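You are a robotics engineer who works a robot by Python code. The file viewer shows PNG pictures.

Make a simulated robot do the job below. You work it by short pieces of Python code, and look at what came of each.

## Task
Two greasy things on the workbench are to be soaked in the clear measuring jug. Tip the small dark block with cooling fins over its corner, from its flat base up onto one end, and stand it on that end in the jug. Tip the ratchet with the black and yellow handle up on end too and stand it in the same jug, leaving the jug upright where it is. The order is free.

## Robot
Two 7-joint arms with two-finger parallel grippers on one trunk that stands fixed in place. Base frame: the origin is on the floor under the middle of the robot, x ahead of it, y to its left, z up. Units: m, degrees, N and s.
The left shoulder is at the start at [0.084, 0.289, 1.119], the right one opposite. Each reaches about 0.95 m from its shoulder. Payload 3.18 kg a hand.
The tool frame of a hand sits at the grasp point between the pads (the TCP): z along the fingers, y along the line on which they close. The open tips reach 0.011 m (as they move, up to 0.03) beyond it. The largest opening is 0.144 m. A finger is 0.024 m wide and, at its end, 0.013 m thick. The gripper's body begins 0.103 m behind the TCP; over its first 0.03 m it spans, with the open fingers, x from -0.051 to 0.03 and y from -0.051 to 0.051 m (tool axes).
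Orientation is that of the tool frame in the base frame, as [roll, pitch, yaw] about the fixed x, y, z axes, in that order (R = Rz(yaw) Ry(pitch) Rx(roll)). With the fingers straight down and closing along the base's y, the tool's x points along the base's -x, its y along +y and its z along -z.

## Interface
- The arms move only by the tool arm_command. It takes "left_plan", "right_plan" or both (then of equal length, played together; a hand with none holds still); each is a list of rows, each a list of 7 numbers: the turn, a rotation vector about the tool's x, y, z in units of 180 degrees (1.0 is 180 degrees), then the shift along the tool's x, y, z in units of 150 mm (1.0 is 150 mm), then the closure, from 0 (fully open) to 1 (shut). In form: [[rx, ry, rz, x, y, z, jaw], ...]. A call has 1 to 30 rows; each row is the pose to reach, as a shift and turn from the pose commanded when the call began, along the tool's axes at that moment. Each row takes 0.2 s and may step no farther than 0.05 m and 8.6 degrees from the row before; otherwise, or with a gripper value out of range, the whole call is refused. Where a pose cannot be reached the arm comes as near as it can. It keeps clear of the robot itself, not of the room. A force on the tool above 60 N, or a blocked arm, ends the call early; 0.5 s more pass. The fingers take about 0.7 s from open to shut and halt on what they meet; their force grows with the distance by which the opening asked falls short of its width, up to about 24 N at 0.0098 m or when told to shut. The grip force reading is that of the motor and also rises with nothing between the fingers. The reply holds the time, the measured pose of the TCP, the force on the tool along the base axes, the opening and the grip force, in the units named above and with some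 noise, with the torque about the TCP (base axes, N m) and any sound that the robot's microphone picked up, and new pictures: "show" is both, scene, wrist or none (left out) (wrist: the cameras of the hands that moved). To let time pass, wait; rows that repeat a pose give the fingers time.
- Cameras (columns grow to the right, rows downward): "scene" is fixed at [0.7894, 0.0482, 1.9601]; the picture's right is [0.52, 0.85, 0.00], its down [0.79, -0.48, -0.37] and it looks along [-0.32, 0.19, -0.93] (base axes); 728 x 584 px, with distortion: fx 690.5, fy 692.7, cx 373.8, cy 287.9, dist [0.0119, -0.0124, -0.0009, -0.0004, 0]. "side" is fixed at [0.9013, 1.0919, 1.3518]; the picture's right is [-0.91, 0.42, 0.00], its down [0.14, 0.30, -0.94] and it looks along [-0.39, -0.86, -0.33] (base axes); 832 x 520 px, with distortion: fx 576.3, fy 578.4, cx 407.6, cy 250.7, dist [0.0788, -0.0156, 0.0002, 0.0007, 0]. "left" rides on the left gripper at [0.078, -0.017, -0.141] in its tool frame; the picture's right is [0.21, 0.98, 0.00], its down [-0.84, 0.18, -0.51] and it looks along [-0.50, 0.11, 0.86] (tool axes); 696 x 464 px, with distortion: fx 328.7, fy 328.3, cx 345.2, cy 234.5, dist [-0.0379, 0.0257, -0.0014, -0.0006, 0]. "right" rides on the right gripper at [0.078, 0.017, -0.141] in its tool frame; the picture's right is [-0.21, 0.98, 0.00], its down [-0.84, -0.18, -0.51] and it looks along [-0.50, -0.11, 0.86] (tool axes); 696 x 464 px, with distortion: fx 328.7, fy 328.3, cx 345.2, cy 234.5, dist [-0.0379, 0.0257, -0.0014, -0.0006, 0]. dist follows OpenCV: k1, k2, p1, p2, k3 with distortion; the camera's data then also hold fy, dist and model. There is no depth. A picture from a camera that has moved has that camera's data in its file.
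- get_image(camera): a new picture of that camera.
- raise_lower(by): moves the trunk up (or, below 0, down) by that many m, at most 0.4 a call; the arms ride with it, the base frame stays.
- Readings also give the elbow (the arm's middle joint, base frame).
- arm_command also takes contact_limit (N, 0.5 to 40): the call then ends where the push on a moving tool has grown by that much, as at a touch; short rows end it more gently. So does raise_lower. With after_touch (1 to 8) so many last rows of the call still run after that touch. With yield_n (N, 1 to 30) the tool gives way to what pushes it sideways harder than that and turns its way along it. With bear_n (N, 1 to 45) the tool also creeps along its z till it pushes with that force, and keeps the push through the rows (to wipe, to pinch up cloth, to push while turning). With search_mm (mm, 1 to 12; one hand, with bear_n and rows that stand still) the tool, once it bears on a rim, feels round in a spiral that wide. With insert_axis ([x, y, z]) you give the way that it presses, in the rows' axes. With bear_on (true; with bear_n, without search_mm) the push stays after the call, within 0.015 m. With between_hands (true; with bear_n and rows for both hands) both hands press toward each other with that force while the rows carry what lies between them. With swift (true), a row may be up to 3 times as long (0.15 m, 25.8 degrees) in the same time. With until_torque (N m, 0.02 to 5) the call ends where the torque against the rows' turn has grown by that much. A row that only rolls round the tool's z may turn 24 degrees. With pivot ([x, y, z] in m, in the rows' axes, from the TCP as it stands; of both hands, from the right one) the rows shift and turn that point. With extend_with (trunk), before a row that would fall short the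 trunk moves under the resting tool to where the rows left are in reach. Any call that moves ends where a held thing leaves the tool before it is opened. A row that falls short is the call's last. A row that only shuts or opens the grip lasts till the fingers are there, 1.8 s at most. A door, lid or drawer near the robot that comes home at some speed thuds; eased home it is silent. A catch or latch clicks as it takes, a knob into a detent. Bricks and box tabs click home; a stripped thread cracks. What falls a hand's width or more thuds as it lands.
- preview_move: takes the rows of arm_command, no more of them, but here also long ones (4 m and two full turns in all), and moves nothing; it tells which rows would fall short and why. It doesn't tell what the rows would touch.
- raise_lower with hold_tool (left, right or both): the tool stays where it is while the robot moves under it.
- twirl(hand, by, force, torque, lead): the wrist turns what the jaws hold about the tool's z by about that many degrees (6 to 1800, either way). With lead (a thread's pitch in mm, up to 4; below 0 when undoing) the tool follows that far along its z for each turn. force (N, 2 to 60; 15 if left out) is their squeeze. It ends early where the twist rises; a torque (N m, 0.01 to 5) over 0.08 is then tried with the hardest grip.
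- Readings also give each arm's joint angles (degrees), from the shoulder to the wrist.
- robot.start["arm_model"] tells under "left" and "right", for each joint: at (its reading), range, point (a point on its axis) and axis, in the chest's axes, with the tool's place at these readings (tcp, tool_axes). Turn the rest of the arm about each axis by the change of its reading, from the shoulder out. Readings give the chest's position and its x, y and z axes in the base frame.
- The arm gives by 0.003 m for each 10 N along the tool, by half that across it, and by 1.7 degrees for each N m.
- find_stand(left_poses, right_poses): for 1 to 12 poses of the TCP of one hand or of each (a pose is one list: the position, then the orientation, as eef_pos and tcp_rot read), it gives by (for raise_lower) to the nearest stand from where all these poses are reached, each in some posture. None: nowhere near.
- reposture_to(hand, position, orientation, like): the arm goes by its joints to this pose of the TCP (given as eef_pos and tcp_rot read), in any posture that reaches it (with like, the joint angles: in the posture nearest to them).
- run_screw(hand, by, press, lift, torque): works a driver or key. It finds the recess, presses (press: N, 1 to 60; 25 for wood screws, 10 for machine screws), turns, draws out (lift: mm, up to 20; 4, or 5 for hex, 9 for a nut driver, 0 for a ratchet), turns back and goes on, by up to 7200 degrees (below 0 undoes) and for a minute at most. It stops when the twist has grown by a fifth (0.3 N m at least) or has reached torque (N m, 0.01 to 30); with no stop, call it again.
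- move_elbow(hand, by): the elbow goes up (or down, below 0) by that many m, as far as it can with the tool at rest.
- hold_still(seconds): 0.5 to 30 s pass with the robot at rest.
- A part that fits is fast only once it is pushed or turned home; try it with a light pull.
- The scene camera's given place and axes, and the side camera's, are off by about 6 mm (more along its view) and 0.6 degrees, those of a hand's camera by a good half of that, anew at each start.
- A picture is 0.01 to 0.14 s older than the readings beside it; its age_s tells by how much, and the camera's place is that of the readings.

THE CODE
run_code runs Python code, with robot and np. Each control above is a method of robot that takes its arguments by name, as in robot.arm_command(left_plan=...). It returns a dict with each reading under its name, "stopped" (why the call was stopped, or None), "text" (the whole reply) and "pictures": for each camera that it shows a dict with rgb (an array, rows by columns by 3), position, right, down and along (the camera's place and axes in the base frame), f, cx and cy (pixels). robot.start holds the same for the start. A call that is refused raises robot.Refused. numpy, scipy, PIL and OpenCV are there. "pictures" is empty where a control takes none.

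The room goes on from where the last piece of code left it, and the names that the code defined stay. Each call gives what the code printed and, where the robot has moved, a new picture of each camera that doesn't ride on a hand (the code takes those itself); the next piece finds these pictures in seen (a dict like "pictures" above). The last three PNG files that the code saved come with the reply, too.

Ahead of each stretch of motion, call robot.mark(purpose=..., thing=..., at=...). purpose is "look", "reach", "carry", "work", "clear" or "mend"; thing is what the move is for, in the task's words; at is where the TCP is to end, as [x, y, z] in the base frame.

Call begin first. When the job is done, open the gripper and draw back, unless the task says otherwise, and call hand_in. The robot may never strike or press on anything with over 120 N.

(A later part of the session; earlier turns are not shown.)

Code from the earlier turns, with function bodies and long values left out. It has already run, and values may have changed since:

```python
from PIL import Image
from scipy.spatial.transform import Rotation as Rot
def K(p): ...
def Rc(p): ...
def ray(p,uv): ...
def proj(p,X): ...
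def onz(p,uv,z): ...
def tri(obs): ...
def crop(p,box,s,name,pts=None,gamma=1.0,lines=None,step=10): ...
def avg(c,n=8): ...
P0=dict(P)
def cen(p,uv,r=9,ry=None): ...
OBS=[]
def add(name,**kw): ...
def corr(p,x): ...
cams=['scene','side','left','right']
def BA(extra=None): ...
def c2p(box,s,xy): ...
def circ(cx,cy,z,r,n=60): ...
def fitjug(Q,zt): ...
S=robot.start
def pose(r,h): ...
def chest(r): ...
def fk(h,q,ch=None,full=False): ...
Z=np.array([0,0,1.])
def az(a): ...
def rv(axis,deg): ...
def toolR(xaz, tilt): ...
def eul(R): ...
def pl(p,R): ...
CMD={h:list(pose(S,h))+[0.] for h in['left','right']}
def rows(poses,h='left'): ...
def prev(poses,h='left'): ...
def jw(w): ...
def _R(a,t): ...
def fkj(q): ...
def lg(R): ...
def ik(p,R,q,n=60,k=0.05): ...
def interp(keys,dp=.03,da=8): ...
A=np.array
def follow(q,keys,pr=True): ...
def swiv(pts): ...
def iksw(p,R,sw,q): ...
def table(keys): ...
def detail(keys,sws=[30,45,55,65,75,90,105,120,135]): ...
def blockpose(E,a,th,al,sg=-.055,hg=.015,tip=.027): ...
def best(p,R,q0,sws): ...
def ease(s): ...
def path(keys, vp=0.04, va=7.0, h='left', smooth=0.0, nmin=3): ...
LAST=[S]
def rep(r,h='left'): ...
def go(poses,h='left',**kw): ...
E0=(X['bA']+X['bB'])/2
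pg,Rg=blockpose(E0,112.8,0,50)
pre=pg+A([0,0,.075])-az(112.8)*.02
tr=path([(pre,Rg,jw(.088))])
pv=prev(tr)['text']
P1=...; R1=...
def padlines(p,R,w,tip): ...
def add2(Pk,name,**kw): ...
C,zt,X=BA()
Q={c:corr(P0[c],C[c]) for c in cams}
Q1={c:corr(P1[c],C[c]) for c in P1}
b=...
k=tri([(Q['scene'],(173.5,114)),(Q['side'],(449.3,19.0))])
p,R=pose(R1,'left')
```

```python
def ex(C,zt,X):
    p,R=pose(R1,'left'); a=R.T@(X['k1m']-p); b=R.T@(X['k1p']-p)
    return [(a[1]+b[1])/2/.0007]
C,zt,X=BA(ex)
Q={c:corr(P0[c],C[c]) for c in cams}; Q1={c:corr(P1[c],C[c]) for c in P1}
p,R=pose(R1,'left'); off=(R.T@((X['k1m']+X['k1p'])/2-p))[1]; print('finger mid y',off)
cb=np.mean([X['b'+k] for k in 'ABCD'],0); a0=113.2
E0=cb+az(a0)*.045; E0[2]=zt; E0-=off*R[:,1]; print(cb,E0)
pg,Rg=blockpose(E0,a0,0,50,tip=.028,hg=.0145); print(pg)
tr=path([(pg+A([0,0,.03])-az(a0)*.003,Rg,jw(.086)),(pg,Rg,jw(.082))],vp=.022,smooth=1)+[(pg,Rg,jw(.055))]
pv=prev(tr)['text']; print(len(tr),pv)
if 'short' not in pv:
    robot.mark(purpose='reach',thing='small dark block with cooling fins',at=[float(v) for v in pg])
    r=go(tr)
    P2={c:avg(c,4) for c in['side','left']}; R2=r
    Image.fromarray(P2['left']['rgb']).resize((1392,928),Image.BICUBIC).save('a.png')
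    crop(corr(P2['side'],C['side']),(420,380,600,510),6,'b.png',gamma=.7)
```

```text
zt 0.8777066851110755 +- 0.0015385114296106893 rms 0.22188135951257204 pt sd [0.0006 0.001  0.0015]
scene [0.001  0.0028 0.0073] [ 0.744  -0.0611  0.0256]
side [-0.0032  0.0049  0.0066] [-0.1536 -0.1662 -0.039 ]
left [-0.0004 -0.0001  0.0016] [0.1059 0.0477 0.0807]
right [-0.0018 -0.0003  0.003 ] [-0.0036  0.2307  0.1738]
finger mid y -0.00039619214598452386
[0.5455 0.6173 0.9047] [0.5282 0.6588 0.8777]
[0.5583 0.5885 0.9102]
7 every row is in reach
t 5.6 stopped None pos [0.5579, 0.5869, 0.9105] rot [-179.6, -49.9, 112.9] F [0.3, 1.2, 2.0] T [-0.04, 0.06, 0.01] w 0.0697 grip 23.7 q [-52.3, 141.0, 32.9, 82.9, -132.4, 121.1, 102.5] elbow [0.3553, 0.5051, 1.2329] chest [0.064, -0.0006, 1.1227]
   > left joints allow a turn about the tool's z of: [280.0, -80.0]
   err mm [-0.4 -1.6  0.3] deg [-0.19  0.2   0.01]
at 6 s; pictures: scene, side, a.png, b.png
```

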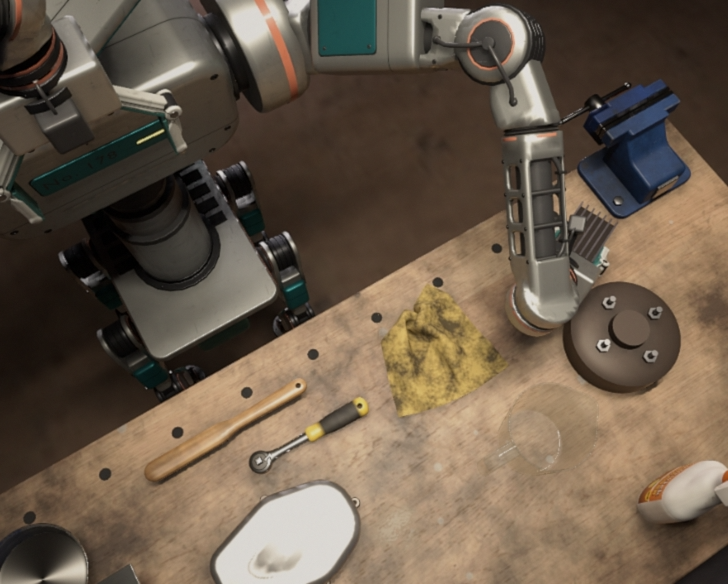

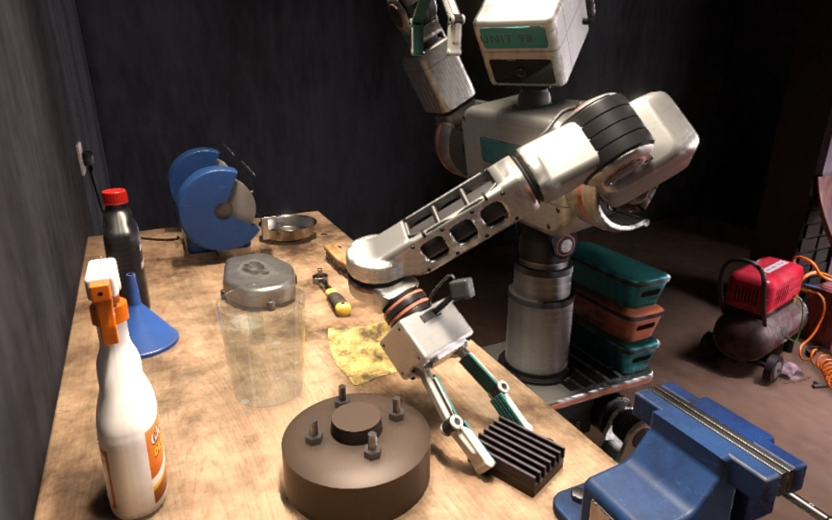

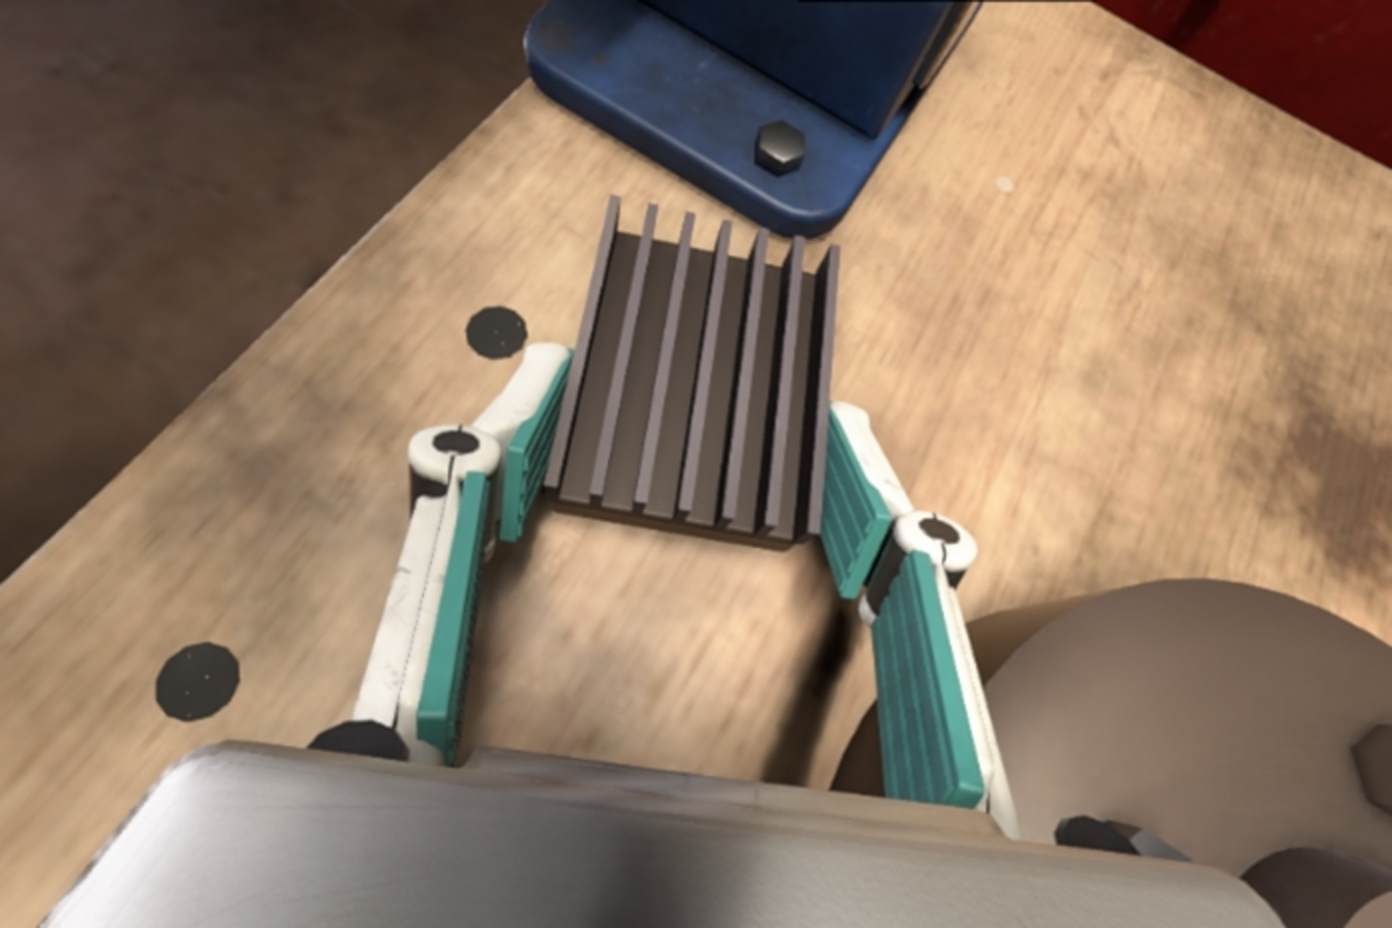

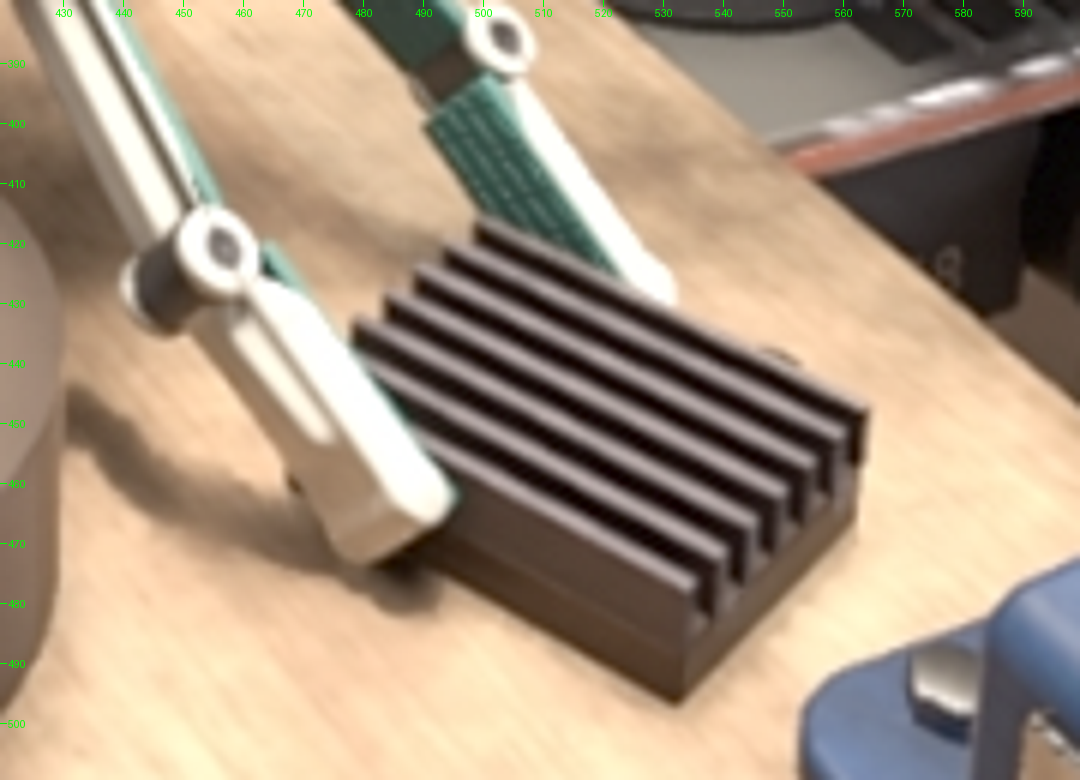

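```python
h2=lambda x,y:(x/2-.5,y/2-.5)
add2(P2,'h0',left=h2(496,332.5)); add2(P2,'h1',left=h2(197.5,681.5)); add2(P2,'vb',left=h2(781.5,144)); add2(P2,'gspot',left=h2(1005,185))
add2(P2,'k2m',left=h2(456,442),side=(503.8,385.7)); add2(P2,'k2p',left=h2(939,531),side=(456.7,420.6))
for n,xy,sd in [('cA',(610,195),(564.4,447.6)),('cB',(840,246),(535.7,476.6)),('cD',(543,487),(498.8,415.8))]: add2(P2,n,left=h2(*xy),side=sd)
def ex(C,zt,X):
    o=[]
    for rr,k in [(R1,'k1'),(R2,'k2')]:
        p,R=pose(rr,'left'); o.append((R.T@((X[k+'m']+X[k+'p'])/2-p))[1]/.001)
    return o
C,zt,X=BA(ex)
Q={c:corr(P0[c],C[c]) for c in cams}; Q2={c:corr(P2[c],C[c]) for c in P2}
for n in['bA','cA','bB','cB','bD','cD']: print(n,X[n])
zb=np.mean([X['b'+k][2] for k in 'ABCD']); print('thick',zb-zt)
cs=[onz(Q2['left'],h2(*xy),zb) for xy in [(610,195),(840,246),(821,533),(543,487)]]; print(A(cs))
Em=(cs[0]+cs[1])/2; Em[2]=zt
d=(cs[0]+cs[1]-cs[2]-cs[3])/2; am=np.degrees(np.arctan2(d[1],d[0])); print('E',Em,am,np.linalg.norm(d),np.linalg.norm(cs[0]-cs[1]))
pm,Rm=pose(R2,'left'); Et=Rm.T@(Em-pm); print('edge in tool',Et)
pc,Rc_,jc=CMD['left']; Ec=pc+Rc_@Et
E1=A([.555,.585,Ec[2]]); a1=97.
def tippose(th,dz=0):
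    R=rv(np.cross(Z,az(a1)),th)@rv(Z,a1-a0)@Rc_; return (E1+dz*Z-R@Et,R,jc)
sl=path([tippose(0)],vp=.018,va=4); print(len(sl))
print(prev(sl+[tippose(t) for t in range(10,91,10)])['text'])
p,R,_=tippose(90); print(p,p+R@A([.078,-.017,-.141]))
```

```text
zt 0.8770059839070647 +- 0.001446368930904045 rms 0.2880407325664415 pt sd [0.0007 0.0009 0.0015]
scene [0.0004 0.0025 0.0066] [ 0.7599 -0.1077  0.0762]
side [-0.0017  0.0031  0.0039] [-0.0338 -0.1144 -0.1875]
left [-0.0011 -0.0014  0.0007] [ 0.234  -0.0846  0.1172]
right [-0.0018 -0.0003  0.003 ] [-0.0028  0.204   0.196 ]
out ('left', 'bA', (307.1, 150.1)) [1.0922 0.4949]
out ('side', 'cB', (535.7, 476.6)) [-1.9868  0.3026]
bA [0.4959 0.6459 0.9041]
cA [0.4952 0.6464 0.9035]
bB [0.559  0.6734 0.9047]
cB [0.5593 0.6731 0.905 ]
bD [0.5312 0.5632 0.9034]
cD [0.5306 0.5631 0.9032]
thick 0.027096237330929362
[[0.4954 0.646  0.9041]
 [0.5596 0.6738 0.9041]
 [0.5952 0.5914 0.9041]
 [0.5308 0.5629 0.9041]]
E [0.5275 0.6599 0.877 ] 113.22530227592958 0.09002450281549919 0.06993266233294351
edge in tool [0.0253 0.001  0.082 ]
7
every row is in reach
[0.55  0.618 0.956] [0.5148 0.7652 1.0138]
at 6 s; pictures: scene, side
```

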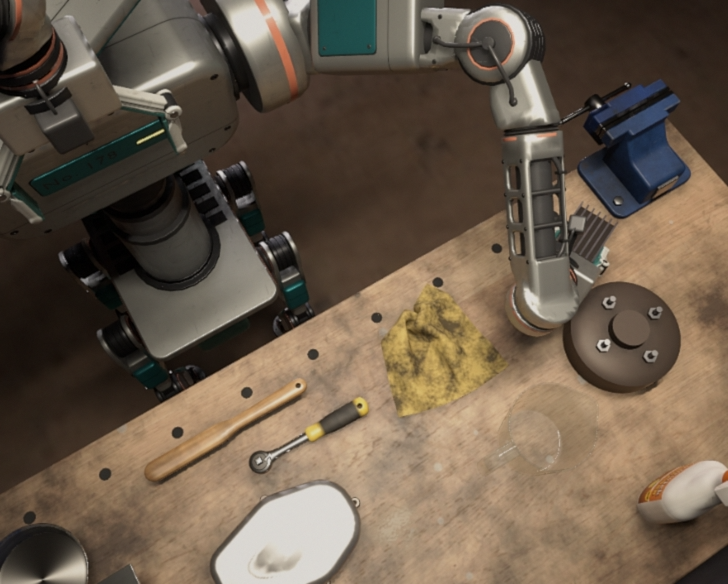

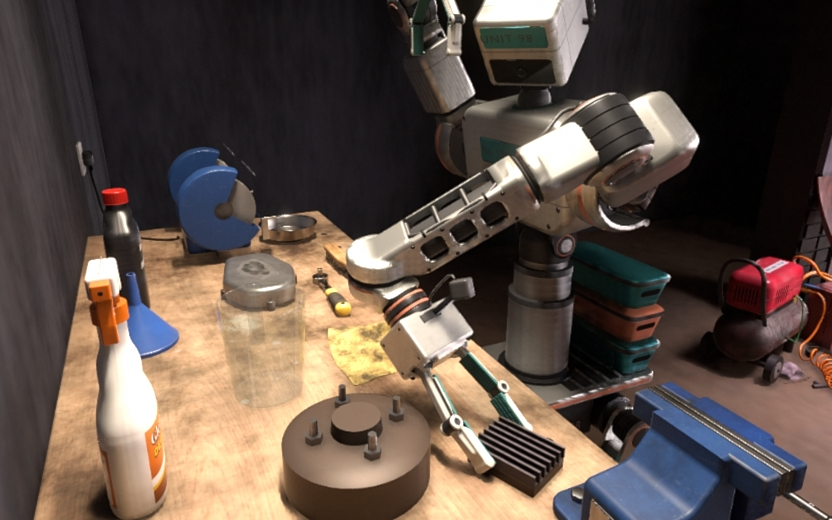

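```python
fl=lambda p:[float(v) for v in p]
robot.mark(purpose='work',thing='small dark block with cooling fins',at=fl(tippose(90)[0]))
r=go(sl)
if not r['stopped'] and np.linalg.norm(r['left_wrist_force'])<12:
    n=18; v=np.minimum(1,np.minimum(np.arange(1,n+1)/3.,np.arange(n,0,-1)/4.)); th=np.cumsum(v)/v.sum()*90
    tr=[tippose(t,-.0007*min(1,t/20)) for t in th]
    pv=prev(tr)['text']; print(pv)
    if 'short' not in pv:
        r=go(tr)
P3={c:avg(c,4) for c in['scene','side','left']}; R3=r
Image.fromarray(P3['left']['rgb']).resize((1392,928),Image.BICUBIC).save('a.png')
crop(corr(P3['side'],C['side']),(420,330,600,480),6,'b.png',gamma=.7)
```

```text
t 7.5 stopped None pos [0.5623, 0.5063, 0.911] rot [-179.7, -50.0, 96.8] F [0.1, 0.3, -0.8] T [-0.06, 0.08, -0.03] w 0.0697 grip 23.9 q [-50.4, 143.8, 36.7, 98.3, -136.7, 119.7, 107.0] elbow [0.3595, 0.4871, 1.2527] chest [0.0639, -0.0005, 1.123]
   > left joints allow a turn about the tool's z of: [280.0, -80.0]
   err mm [-1.4 -0.1  0.8] deg [-0.02  0.19  0.03]
every row is in reach
t 11.5 stopped None pos [0.548, 0.6166, 0.9574] rot [-180.0, 40.8, 97.2] F [0.5, -1.3, 4.3] T [-0.32, 0.12, 0.05] w 0.0697 grip 23.4 q [-52.9, 112.1, 46.5, 49.0, -71.6, 118.1, 33.4] elbow [0.2358, 0.6159, 1.172] chest [0.0639, -0.0009, 1.1226]
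   > left joints allow a turn about the tool's z of: [200.0, -140.0]
   err mm [-2.  -1.4  2.1] deg [-0.79 -0.1   0.2 ]
at 12 s; pictures: scene, side, a.png, b.png
```

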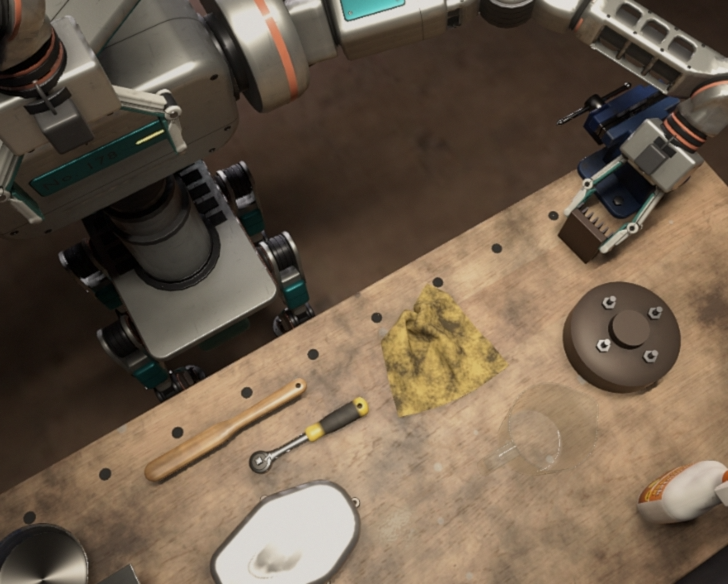

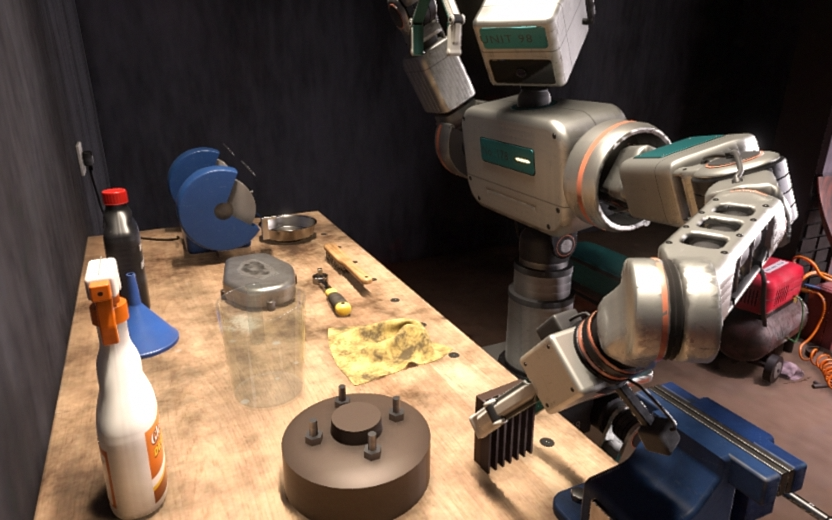

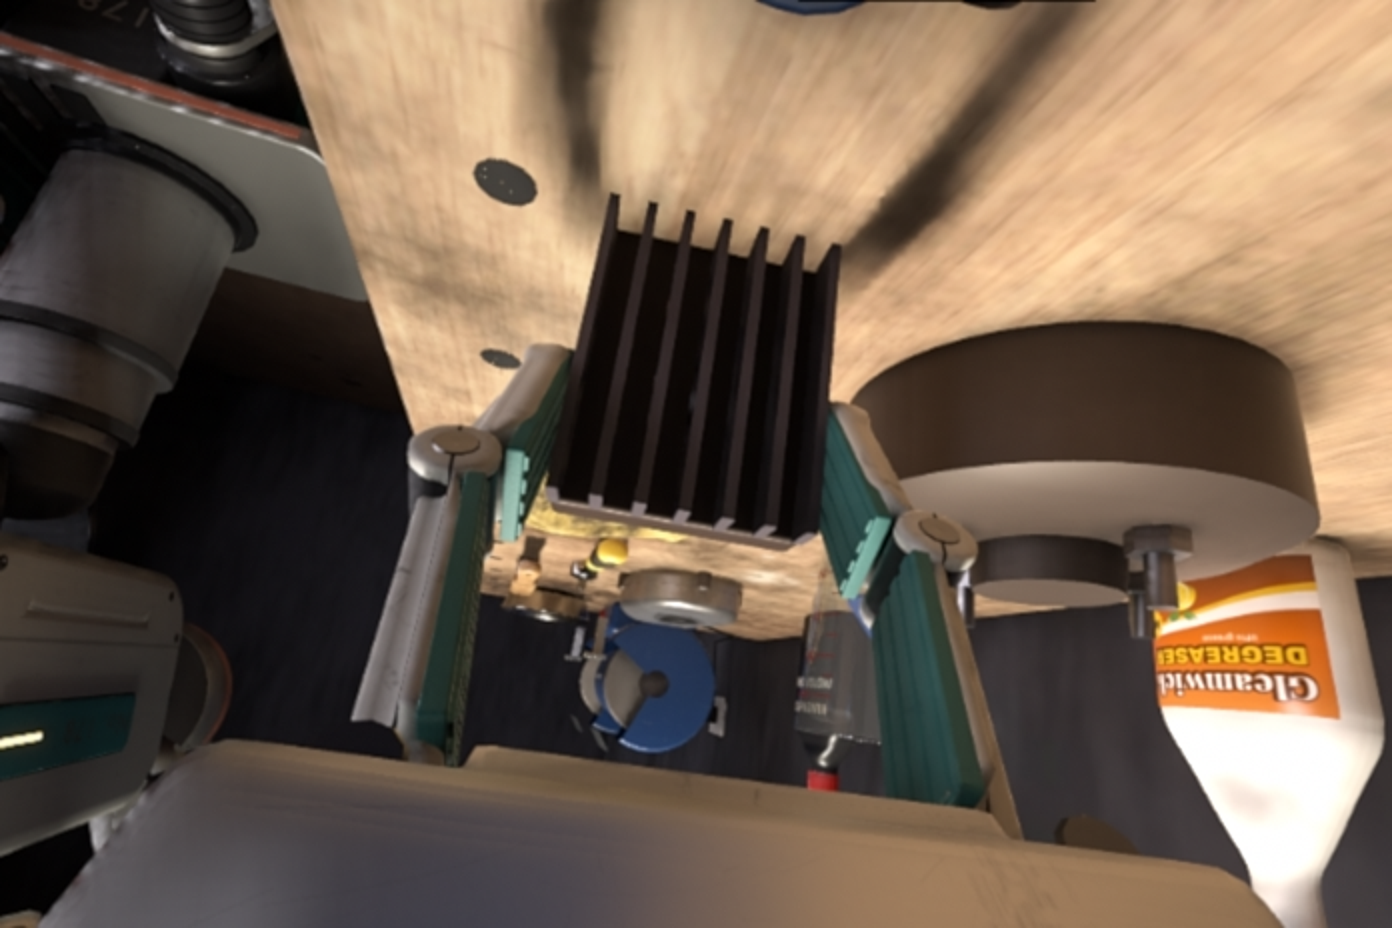

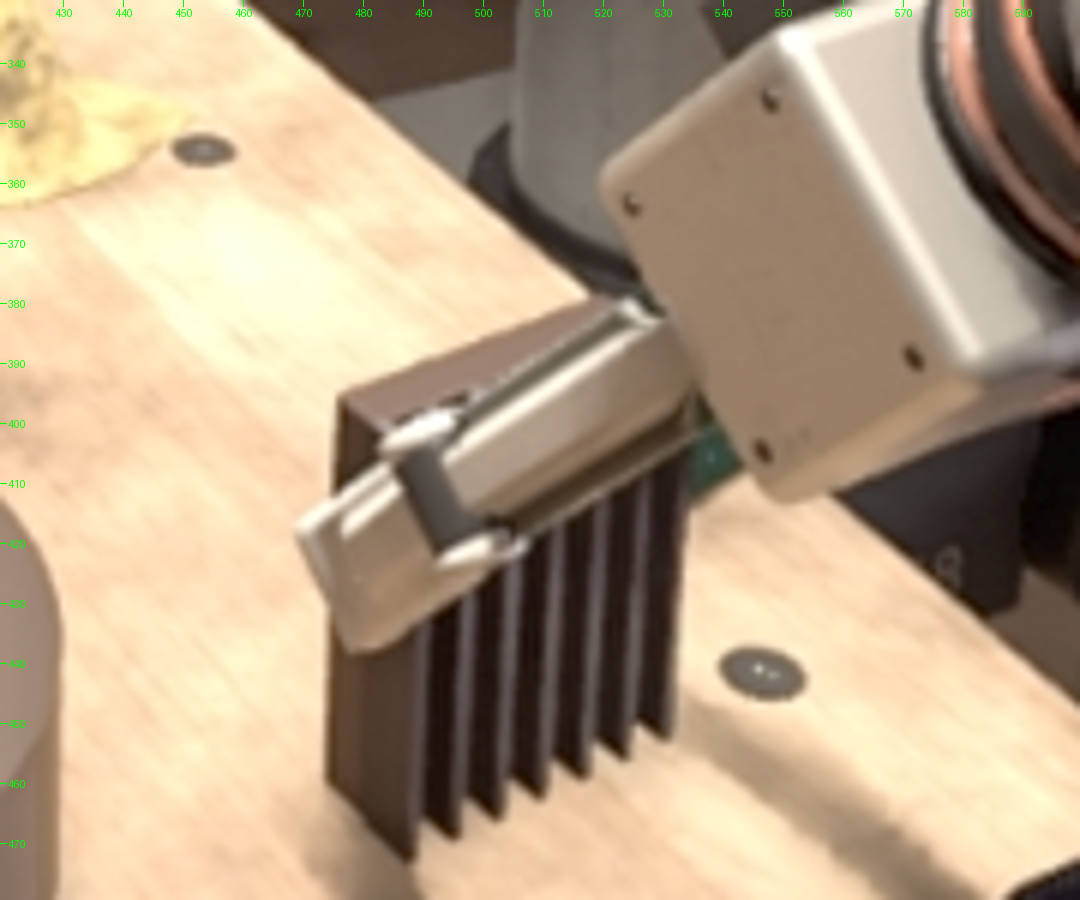

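```python
add2(P3,'h0',left=h2(505.5,181.5),side=(546.5,441.7)); add2(P3,'h1',left=h2(501,358.5))
add2(P3,'gA3',left=h2(610,193),side=(531.3,453.2)); add2(P3,'gB3',left=h2(840,245),side=(487.5,473.5))
C,zt,X=BA(ex)
Q={c:corr(P0[c],C[c]) for c in cams}; print(X['gA3'],X['gB3']); J=fitjug(Q,zt)
pc,Rc_,jc=CMD['left']
j=jw(.09)
KEYS=[(pc+A([0,.01,.06]),toolR(97,-30),j),(A([.54,.597,1.03]),toolR(7,20),j),(A([.56,.6,.972]),toolR(7,20),j),(A([.58,.55,1.13]),toolR(7,20),j),(A([.785,.348,1.13]),toolR(0,20),j),(A([.785,.348,.975]),toolR(0,20),j)]
print(prev(KEYS)['text'])
qn=A(R3['left_joint angles'])
for pu,Ru in [(pc+A([0,.01,.1]),toolR(97,-25)),(A([.54,.6,1.07]),toolR(50,5))]:
  for sw0 in [80,95]:
    q0,e=iksw(pu,Ru,sw0,qn); print('from',q0.round(),e)
    for sw in [95,110]:
        q1,e=iksw(A([.525,.595,1.06]),toolR(7,25),sw,[100,75,-85,105,-130,110,10]); 
        pp=A([fkj(q0*(1-s)+q1*s)[0] for s in np.linspace(0,1,11)]); print('  to',q1.round(),pp.min(0),pp.max(0))
print(swiv(fkj(qn)[3]))
```

```text
zt 0.8799691131453887 +- 0.00032249204997376017 rms 0.28691368315888977 pt sd [0.0006 0.0005 0.0006]
scene [-0.0002  0.0007  0.004 ] [ 0.7753 -0.081  -0.0014]
side [-0.0025  0.0002  0.0049] [-0.0506 -0.181  -0.1953]
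left [-0.001  -0.0024 -0.0025] [0.3988 0.0148 0.0742]
right [-0.0026  0.      0.    ] [0.0122 0.2485 0.1273]
out ('side', 'cB', (535.7, 476.6)) [-2.0287  0.3023]
[0.5138 0.6097 0.8798] [0.5828 0.6187 0.88  ]
[0.7773 0.3371 1.0239 0.0591 0.0487] [ 0.2 -0.2 -0.6  0.3  0.4 -0.2 -0.5 -1.1 -1.3  0.2  0.3  0.4  0.5  1.2
  0.7 -0.1 -1.7  0.7  1.7 -0.1  0.1 -1.4 -1.5  1.9  2.3 -2.  -0.2  0.9
 -2.3  0.1  1.8 -1.8  0.4  1.2 -2.3  1.6  0.9  0.3  1.2 -0.   1.2 -1.1
  8.   0.1 -0.1 -2.5 -4.2 -3.5 -0.1 -0.9]
left hand would fall short: row 5, 6 (row 5: joint 2 at its end (1 is at the shoulder); short by 0.029 m and 1.0 degrees; another posture of the arm reaches the last pose; with extend_with the robot looks for a place from which the rows are in reach)
from [-38. 116.  47.  52. -95. 128.  39.] 2.656363733370621e-12
  to [-161.   80. -171.  105. -116.   99.   -7.] [-0.2581  0.5884  0.7654] [0.55   0.7517 1.5599]
  to [  82.   87.  -45.  105. -133.  117.  -16.] [0.4473 0.595  1.0321] [0.55   0.704  1.0748]
from [ -51.  113.   73.   52. -114.  137.   36.] 3.8639463488907245e-07
  to [-161.   80. -171.  105. -116.   99.   -7.] [-0.2676  0.5928  0.7551] [0.55   0.7515 1.5583]
  to [  82.   87.  -45.  105. -133.  117.  -16.] [0.4552 0.595  1.0461] [0.55   0.7111 1.0917]
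from [ -21.  116.   40.   82. -113.  118.   19.] 2.0555581009164592e-11
  to [-161.   80. -171.  105. -116.   99.   -7.] [-0.2829  0.5794  0.7583] [0.54   0.716  1.5674]
  to [  82.   87.  -45.  105. -133.  117.  -16.] [0.4615 0.595  1.0447] [0.54   0.6806 1.0839]
from [ -41.  110.   69.   82. -133.  134.   11.] 3.267409405797842e-09
  to [-161.   80. -171.  105. -116.   99.   -7.] [-0.291   0.5835  0.7472] [0.54   0.7104 1.5638]
  to [  82.   87.  -45.  105. -133.  117.  -16.] [0.4662 0.595  1.0536] [0.54   0.6828 1.0947]
69.95706512234209
at 12 s; pictures: scene, side
```

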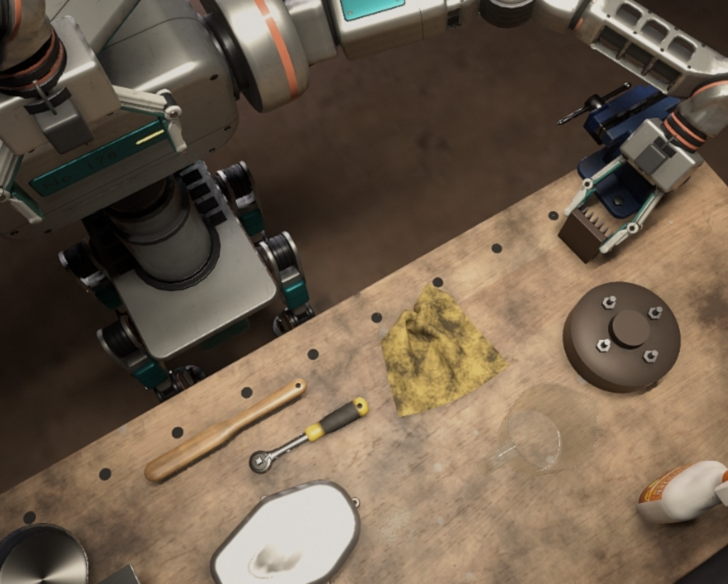

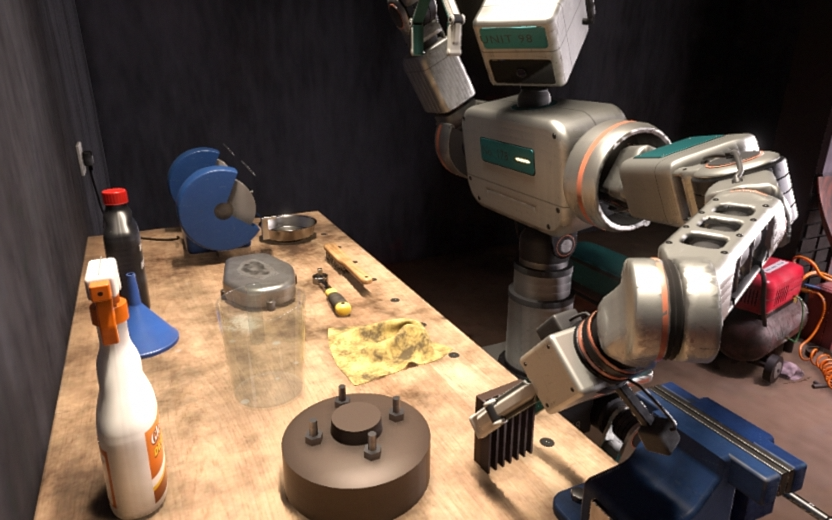

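```python
for x,t in [(.535,25),(.525,25),(.525,30),(.515,35)]:
    KEYS=[(pc+A([0,.005,.06]),toolR(97,-28),j),(A([x,.595,1.02]),toolR(7,t),j),(A([.56,.6,.972]),toolR(7,22),j),(A([.57,.56,1.1]),toolR(7,22),j),(A([.785,.348,1.13]),toolR(0,22),j),(A([.785,.348,.975]),toolR(0,22),j)]
    print(x,t,prev(KEYS)['text'])
q=qn
for p,R,_ in interp([tuple(CMD['left']),KEYS[0],(A([.53,.596,1.025]),toolR(7,25),j)]): q,e=iksw(p,R,75,q)
for sw in range(75,135,5): q,e=iksw(p,R,sw,q); print(sw,q.round(),round(e,4),fkj(q)[3][3])
```

```text
0.535 25 left hand would fall short: row 5 (row 5: joint 2 at its end (1 is at the shoulder); short by 0.017 m and 0.0 degrees; another posture of the arm reaches the last pose; with extend_with the robot looks for a place from which the rows are in reach)
0.525 25 every row is in reach
0.525 30 left hand would fall short: row 5 (row 5: joint 2 at its end (1 is at the shoulder); short by 0.015 m and 0.0 degrees; another posture of the arm reaches the last pose; with extend_with the robot looks for a place from which the rows are in reach)
0.515 35 left hand would fall short: row 5 (row 5: joint 2 at its end (1 is at the shoulder); short by 0.015 m and 0.0 degrees; another posture of the arm reaches the last pose; with extend_with the robot looks for a place from which the rows are in reach)
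75 [ 20. 112.  -7. 106. -98.  75.   1.] 0.0 [0.0901 0.6266 1.2565]
80 [  21.  108.   -5.  106. -103.   80.   -0.] 0.0 [0.0917 0.6345 1.2352]
85 [  22.  105.   -3.  106. -108.   86.   -2.] 0.0 [0.0946 0.6409 1.2136]
90 [  23.  101.   -1.  106. -113.   91.   -3.] 0.0 [0.0988 0.6459 1.1918]
95 [  22.   97.    3.  106. -118.   96.   -5.] 0.0 [0.1043 0.6493 1.17  ]
100 [  19.   93.    9.  106. -123.  101.   -7.] 0.0004 [0.11   0.6513 1.1483]
105 [  49.   89.  -18.  107. -129.  107.  -11.] 0.0008 [0.1174 0.6518 1.1252]
110 [  41.   85.   -7.  106. -135.  113.  -14.] 0.0 [0.1282 0.6505 1.1063]
115 [  39.   81.   -1.  106. -141.  119.  -18.] 0.0 [0.1384 0.6478 1.0861]
120 [  39.   77.    3.  106. -147.  126.  -22.] 0.0007 [0.1488 0.6437 1.0664]
125 [  40.   74.    4.  106. -155.  132.  -28.] 0.0 [0.1617 0.6379 1.0484]
130 [  41.   70.    6.  106. -163.  139.  -34.] 0.001 [0.1744 0.6309 1.031 ]
at 12 s; pictures: scene, side
```

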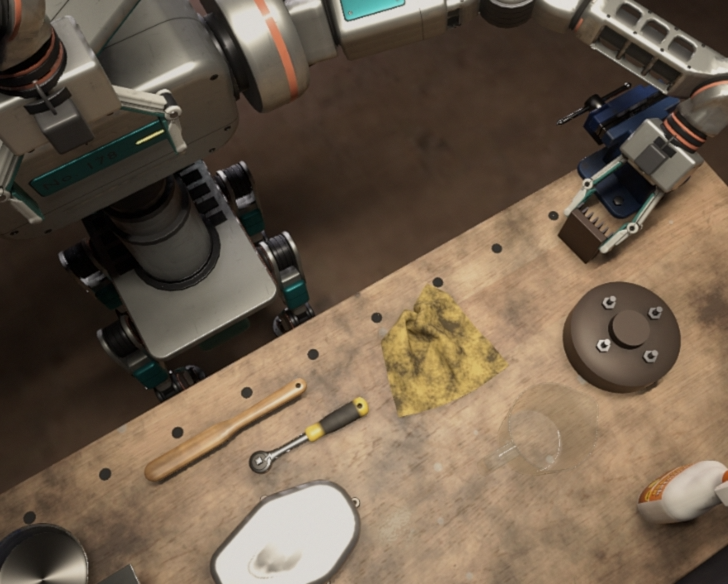

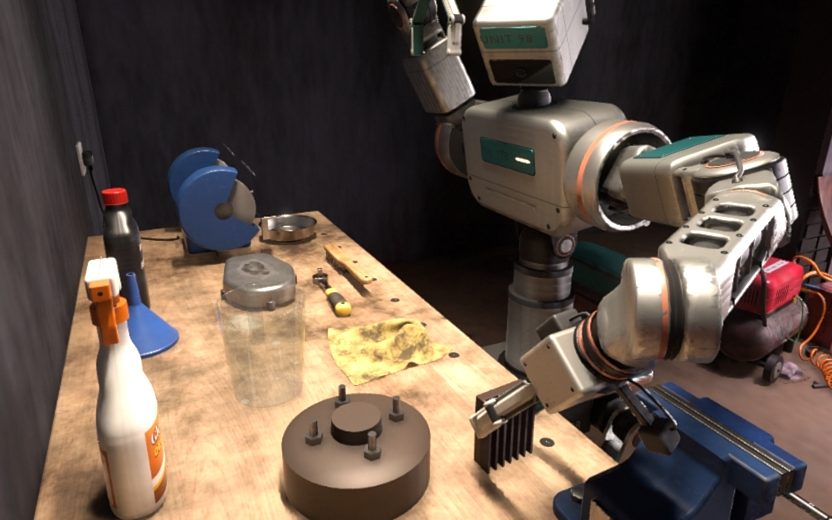

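```python
pc,Rc_,jc=CMD['left']
rel=(pc+A([0,0,.0015]),Rc_,jw(.09))
sv=CMD['left']; CMD['left']=list(rel)
pre2=A([.525,.596,1.025])
tr=[rel]+path([(pc+A([0,.002,.062]),toolR(97,-28),jw(.09)),(pre2,toolR(7.4,25),jw(.055))],vp=.03,va=7.5,smooth=1.2)
CMD['left']=sv
for p,R,jj in tr[:7]:
    w=.144*(1-jj); print(p,eul(R).round(),min((p+R@A([sx*.012,sy*(w/2+.006),.027]))[2] for sx in(-1,1) for sy in(-1,1)).round(3))
pv=prev(tr)['text']; print(len(tr),pv)
if 'short' not in pv:
    robot.mark(purpose='reach',thing='small dark block with cooling fins',at=[.56,.602,.972])
    r=go(tr)
    P4={c:avg(c,4) for c in['scene','side','left']}; R4=r
    Image.fromarray(P4['left']['rgb']).resize((1392,928),Image.BICUBIC).save('a.png')
    crop(corr(P4['side'],C['side']),(420,330,600,480),6,'b.png',gamma=.7)
```

```text
[0.55   0.618  0.9568] [180.  40.  97.] 0.928
[0.55   0.6183 0.9663] [180.  38.  97.] 0.938
[0.55   0.6189 0.9854] [180.  34.  97.] 0.956
[0.5497 0.6195 1.0102] [180.  29.  96.] 0.98
[0.5484 0.6184 1.0177] [177.  25.  90.] 0.986
[0.5466 0.6167 1.0183] [175.  22.  83.] 0.985
[0.5448 0.615  1.0189] [173.  18.  77.] 0.984
19 every row is in reach
t 16.1 stopped None pos [0.5235, 0.5957, 1.0254] rot [-179.9, -24.9, 7.3] F [0.1, -0.3, -0.5] T [-0.02, 0.01, -0.02] w 0.0544 grip 0.0 q [-6.7, 89.8, 37.7, 107.6, -128.0, 106.6, -9.6] elbow [0.1119, 0.6532, 1.1295] chest [0.0646, -0.001, 1.1236]
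   > left joints allow a turn about the tool's z of: [160.0, -180.0]
   err mm [-1.5 -0.3  0.4] deg [ 0.08  0.11 -0.06]
at 16 s; pictures: scene, side, a.png, b.png
```

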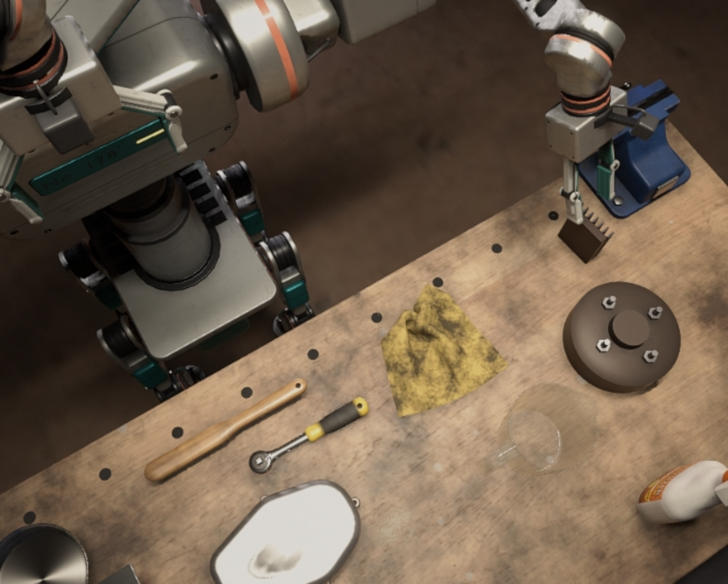

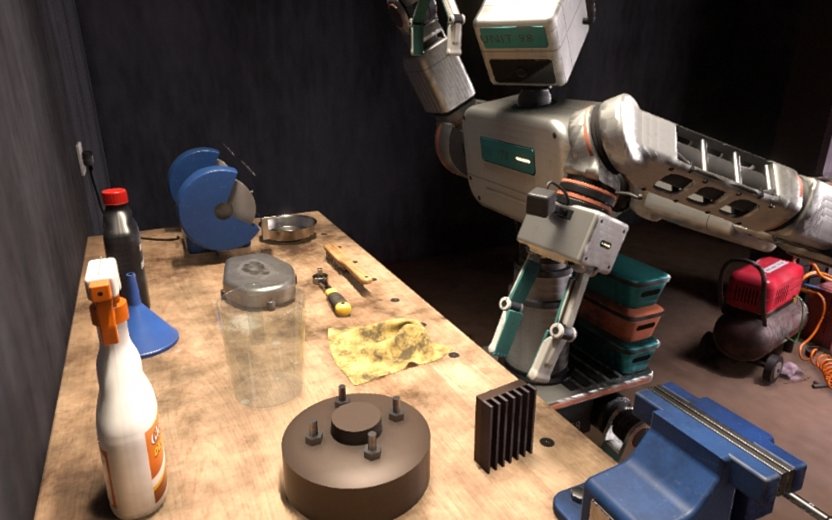

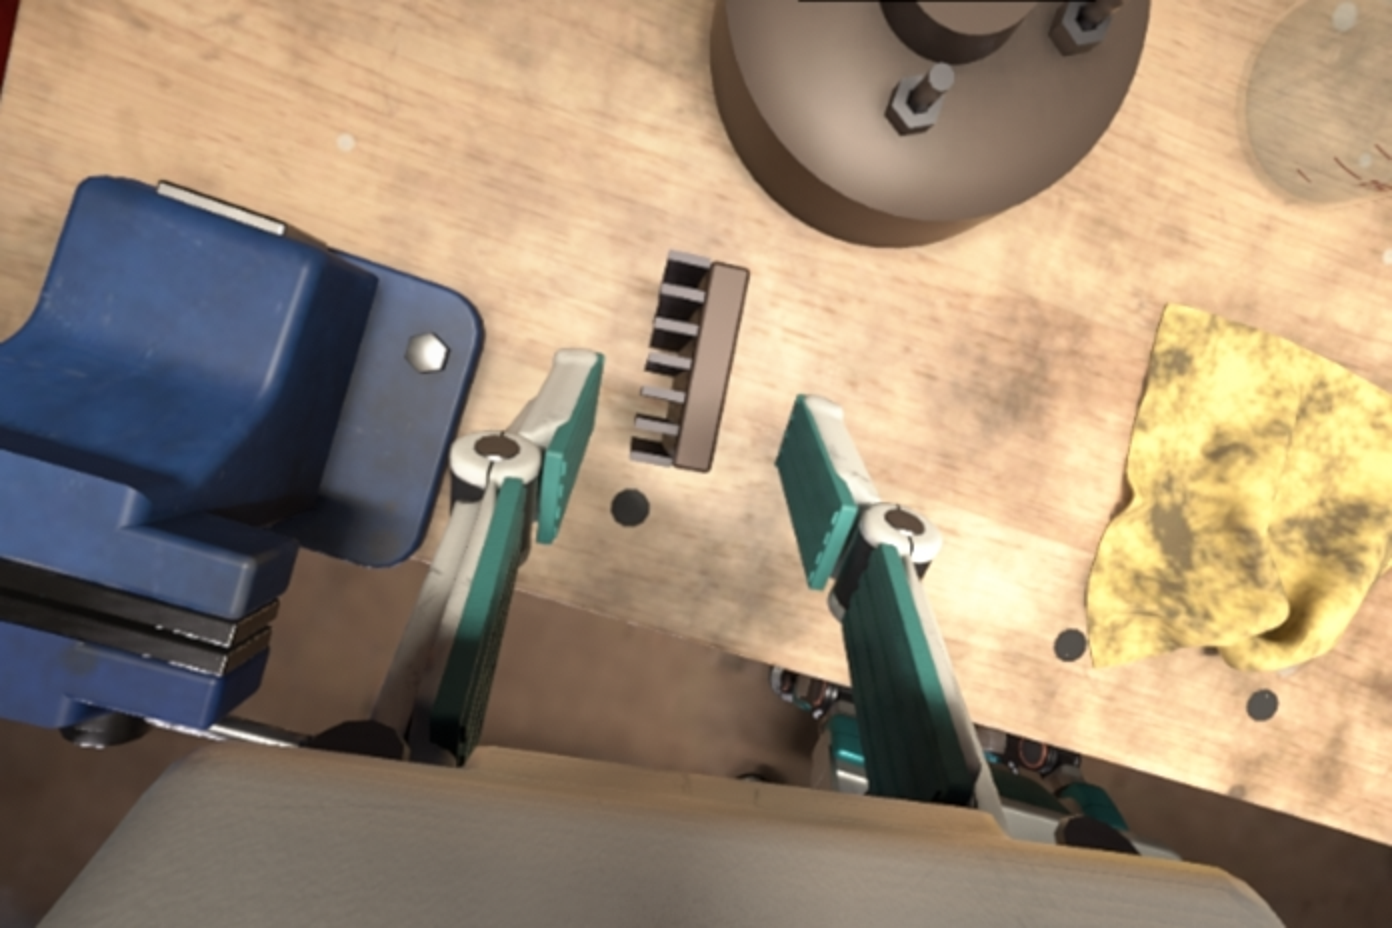

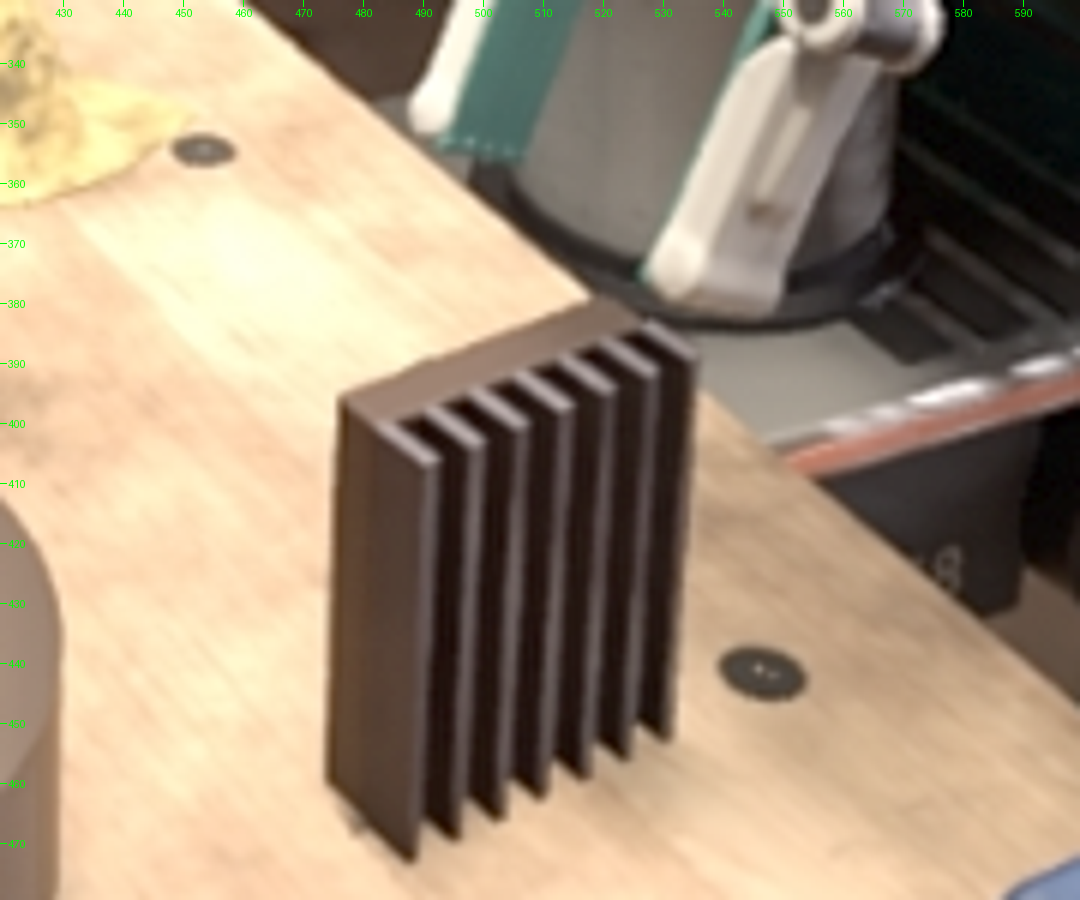

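```python
add2(P4,'h0',left=h2(630.5,508)); add2(P4,'h2',left=h2(1070,645)); add2(P4,'h3',left=h2(1262.5,705)); add2(P4,'gspot',left=h2(345.5,143)); add2(P4,'s1',left=h2(940,76.5))
add2(P4,'t1',left=h2(668,251),side=(490.3,407.5)); add2(P4,'t2',left=h2(630,460),side=(536,388.3)); add2(P4,'t3',left=h2(750,267),side=(475.6,395)); add2(P4,'t4',left=h2(711,473),side=(520.8,377.8))
C,zt,X=BA(ex); Q={c:corr(P0[c],C[c]) for c in cams}
T=A([X['t%d'%i] for i in(1,2,3,4)]); print(T); bc=T.mean(0); d=T[0]+T[2]-T[1]-T[3]; ab=np.degrees(np.arctan2(d[1],d[0])); print(bc,ab)
Q4=corr(P4['left'],C['left']); p,R=pose(R4,'left')
ks=[]
for uv in [h2(496,446),h2(905,521)]:
    o,dd=ray(Q4,uv); o=R.T@(o-p); dd=R.T@dd; ks.append(o+dd*(.0125-o[0])/dd[0])
print('knuckles',ks,np.mean(ks,0))
J=fitjug(Q,zt)
TL=20
Rg2=toolR(ab,TL); tipc=bc+az(ab)*.017; tipc[2]=zt+.09-.024; pg2=tipc-.03*Rg2[:,2]; print(pg2)
bt=Rg2.T@(A([bc[0],bc[1],zt])-pg2)
Rj=toolR(0,TL); pin=A([J[0],J[1]+.009,zt+.003])-Rj@bt; print(pin)
j=jw(.045)
KEYS=[(pg2,Rg2,j),(pg2+A([.02,-.04,.12]),Rg2,j),(pin+A([-.06,.07,.158]),Rj,j),(pin+Z*.158,Rj,j),(pin,Rj,j)]
print(prev(KEYS)['text'])
print(prev(KEYS+[(pin+Z*.11,Rj,j),(A([.595,.15,1.0]),toolR(90,-35),j),(A([.595,.145,.915]),toolR(90,-35),j),(A([.6,.15,1.07]),toolR(60,55),j)])['text'])
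```

```text
zt 0.8798791653994743 +- 0.0002989530799575838 rms 0.29480016922154545 pt sd [0.0005 0.0004 0.0005]
scene [-0.      0.0007  0.0039] [ 0.7712 -0.0788 -0.0408]
side [-0.0037  0.0015  0.0057] [-0.11   -0.2429 -0.0887]
left [-0.0008 -0.0022 -0.0026] [0.3803 0.0166 0.0687]
right [-0.0022 -0.0001 -0.0002] [-0.0009  0.2796  0.1063]
out ('left', 'bA', (307.1, 150.1)) [1.0307 0.4115]
out ('side', 'cB', (535.7, 476.6)) [-1.9035  0.2983]
out ('side', 't4', (520.8, 377.8)) [-1.1327 -0.0684]
[[0.5831 0.6188 0.9684]
 [0.5145 0.6099 0.9699]
 [0.5867 0.5921 0.9697]
 [0.5184 0.583  0.97  ]]
[0.5507 0.6009 0.9695] 7.474291120059995
knuckles [array([ 0.0125, -0.0423, -0.0289]), array([ 0.0125,  0.0421, -0.0294])] [ 0.0125 -0.0001 -0.0292]
[0.7773 0.3373 1.0234 0.0591 0.0487] [ 0.2 -0.1 -0.5  0.3  0.4 -0.1 -0.4 -1.  -1.2  0.3  0.3  0.4  0.4  1.
  0.4 -0.4 -1.8  0.8  1.9  0.1 -0.3 -1.8 -1.9  1.6  2.2 -1.8  0.4  1.4
 -1.8  0.4  1.9 -1.7  0.5  1.3 -2.4  1.5  0.8 -0.2  0.6 -0.2  1.4 -1.1
  8.4  0.  -0.6 -2.3 -3.5 -2.8  0.3 -0.7]
[0.5573 0.6018 0.9741]
[0.7841 0.3463 0.9771]
every row is in reach
every row is in reach
at 16 s; pictures: scene, side
```

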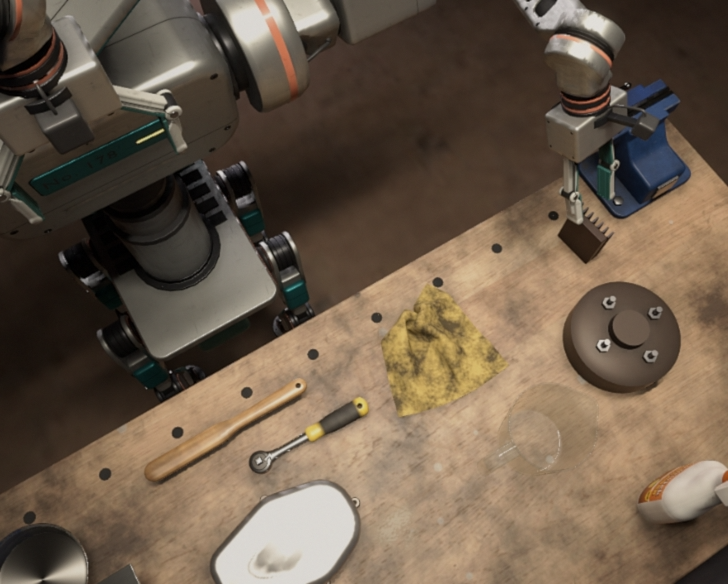

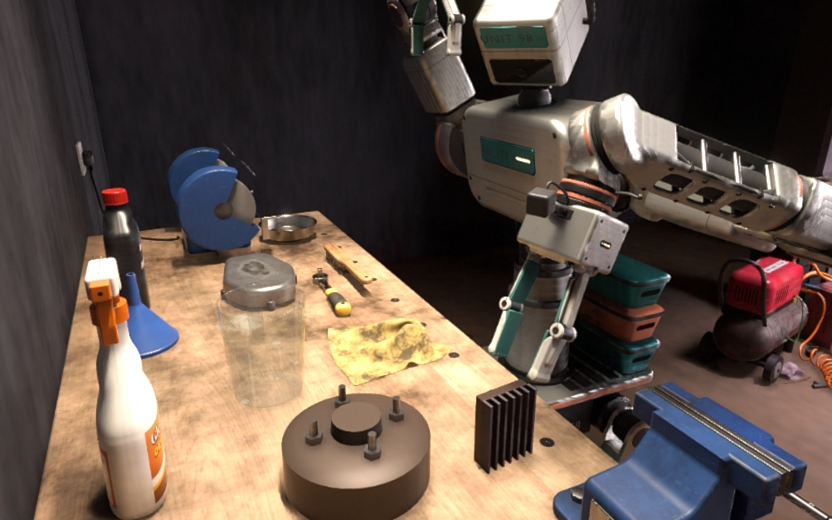

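```python
pg2c=pg2+A([.001,.0003,0])
tr=path([(pg2c-Rg2[:,2]*.025,Rg2,jw(.05)),(pg2c,Rg2,jw(.042))],vp=.016,smooth=1)+[(pg2c,Rg2,jw(.014))]
pv=prev(tr+KEYS[1:])['text']; print(len(tr),pv)
if 'short' not in pv:
    robot.mark(purpose='reach',thing='small dark block with cooling fins',at=fl(pg2c))
    r=go(tr)
    P5={c:avg(c,4) for c in['side','left']}; R5=r
    Image.fromarray(P5['left']['rgb']).resize((1392,928),Image.BICUBIC).save('a.png')
    crop(corr(P5['side'],C['side']),(420,330,600,480),6,'b.png',gamma=.7)
    print(prev(KEYS[1:])['text'])
```

```text
7 left hand would fall short: row 10, 11 (row 10: joint 2 at its end (1 is at the shoulder); short by 0.029 m and 0.0 degrees; another posture of the arm reaches the last pose; with extend_with the robot looks for a place from which the rows are in reach)
at 16 s; pictures: scene, side
```

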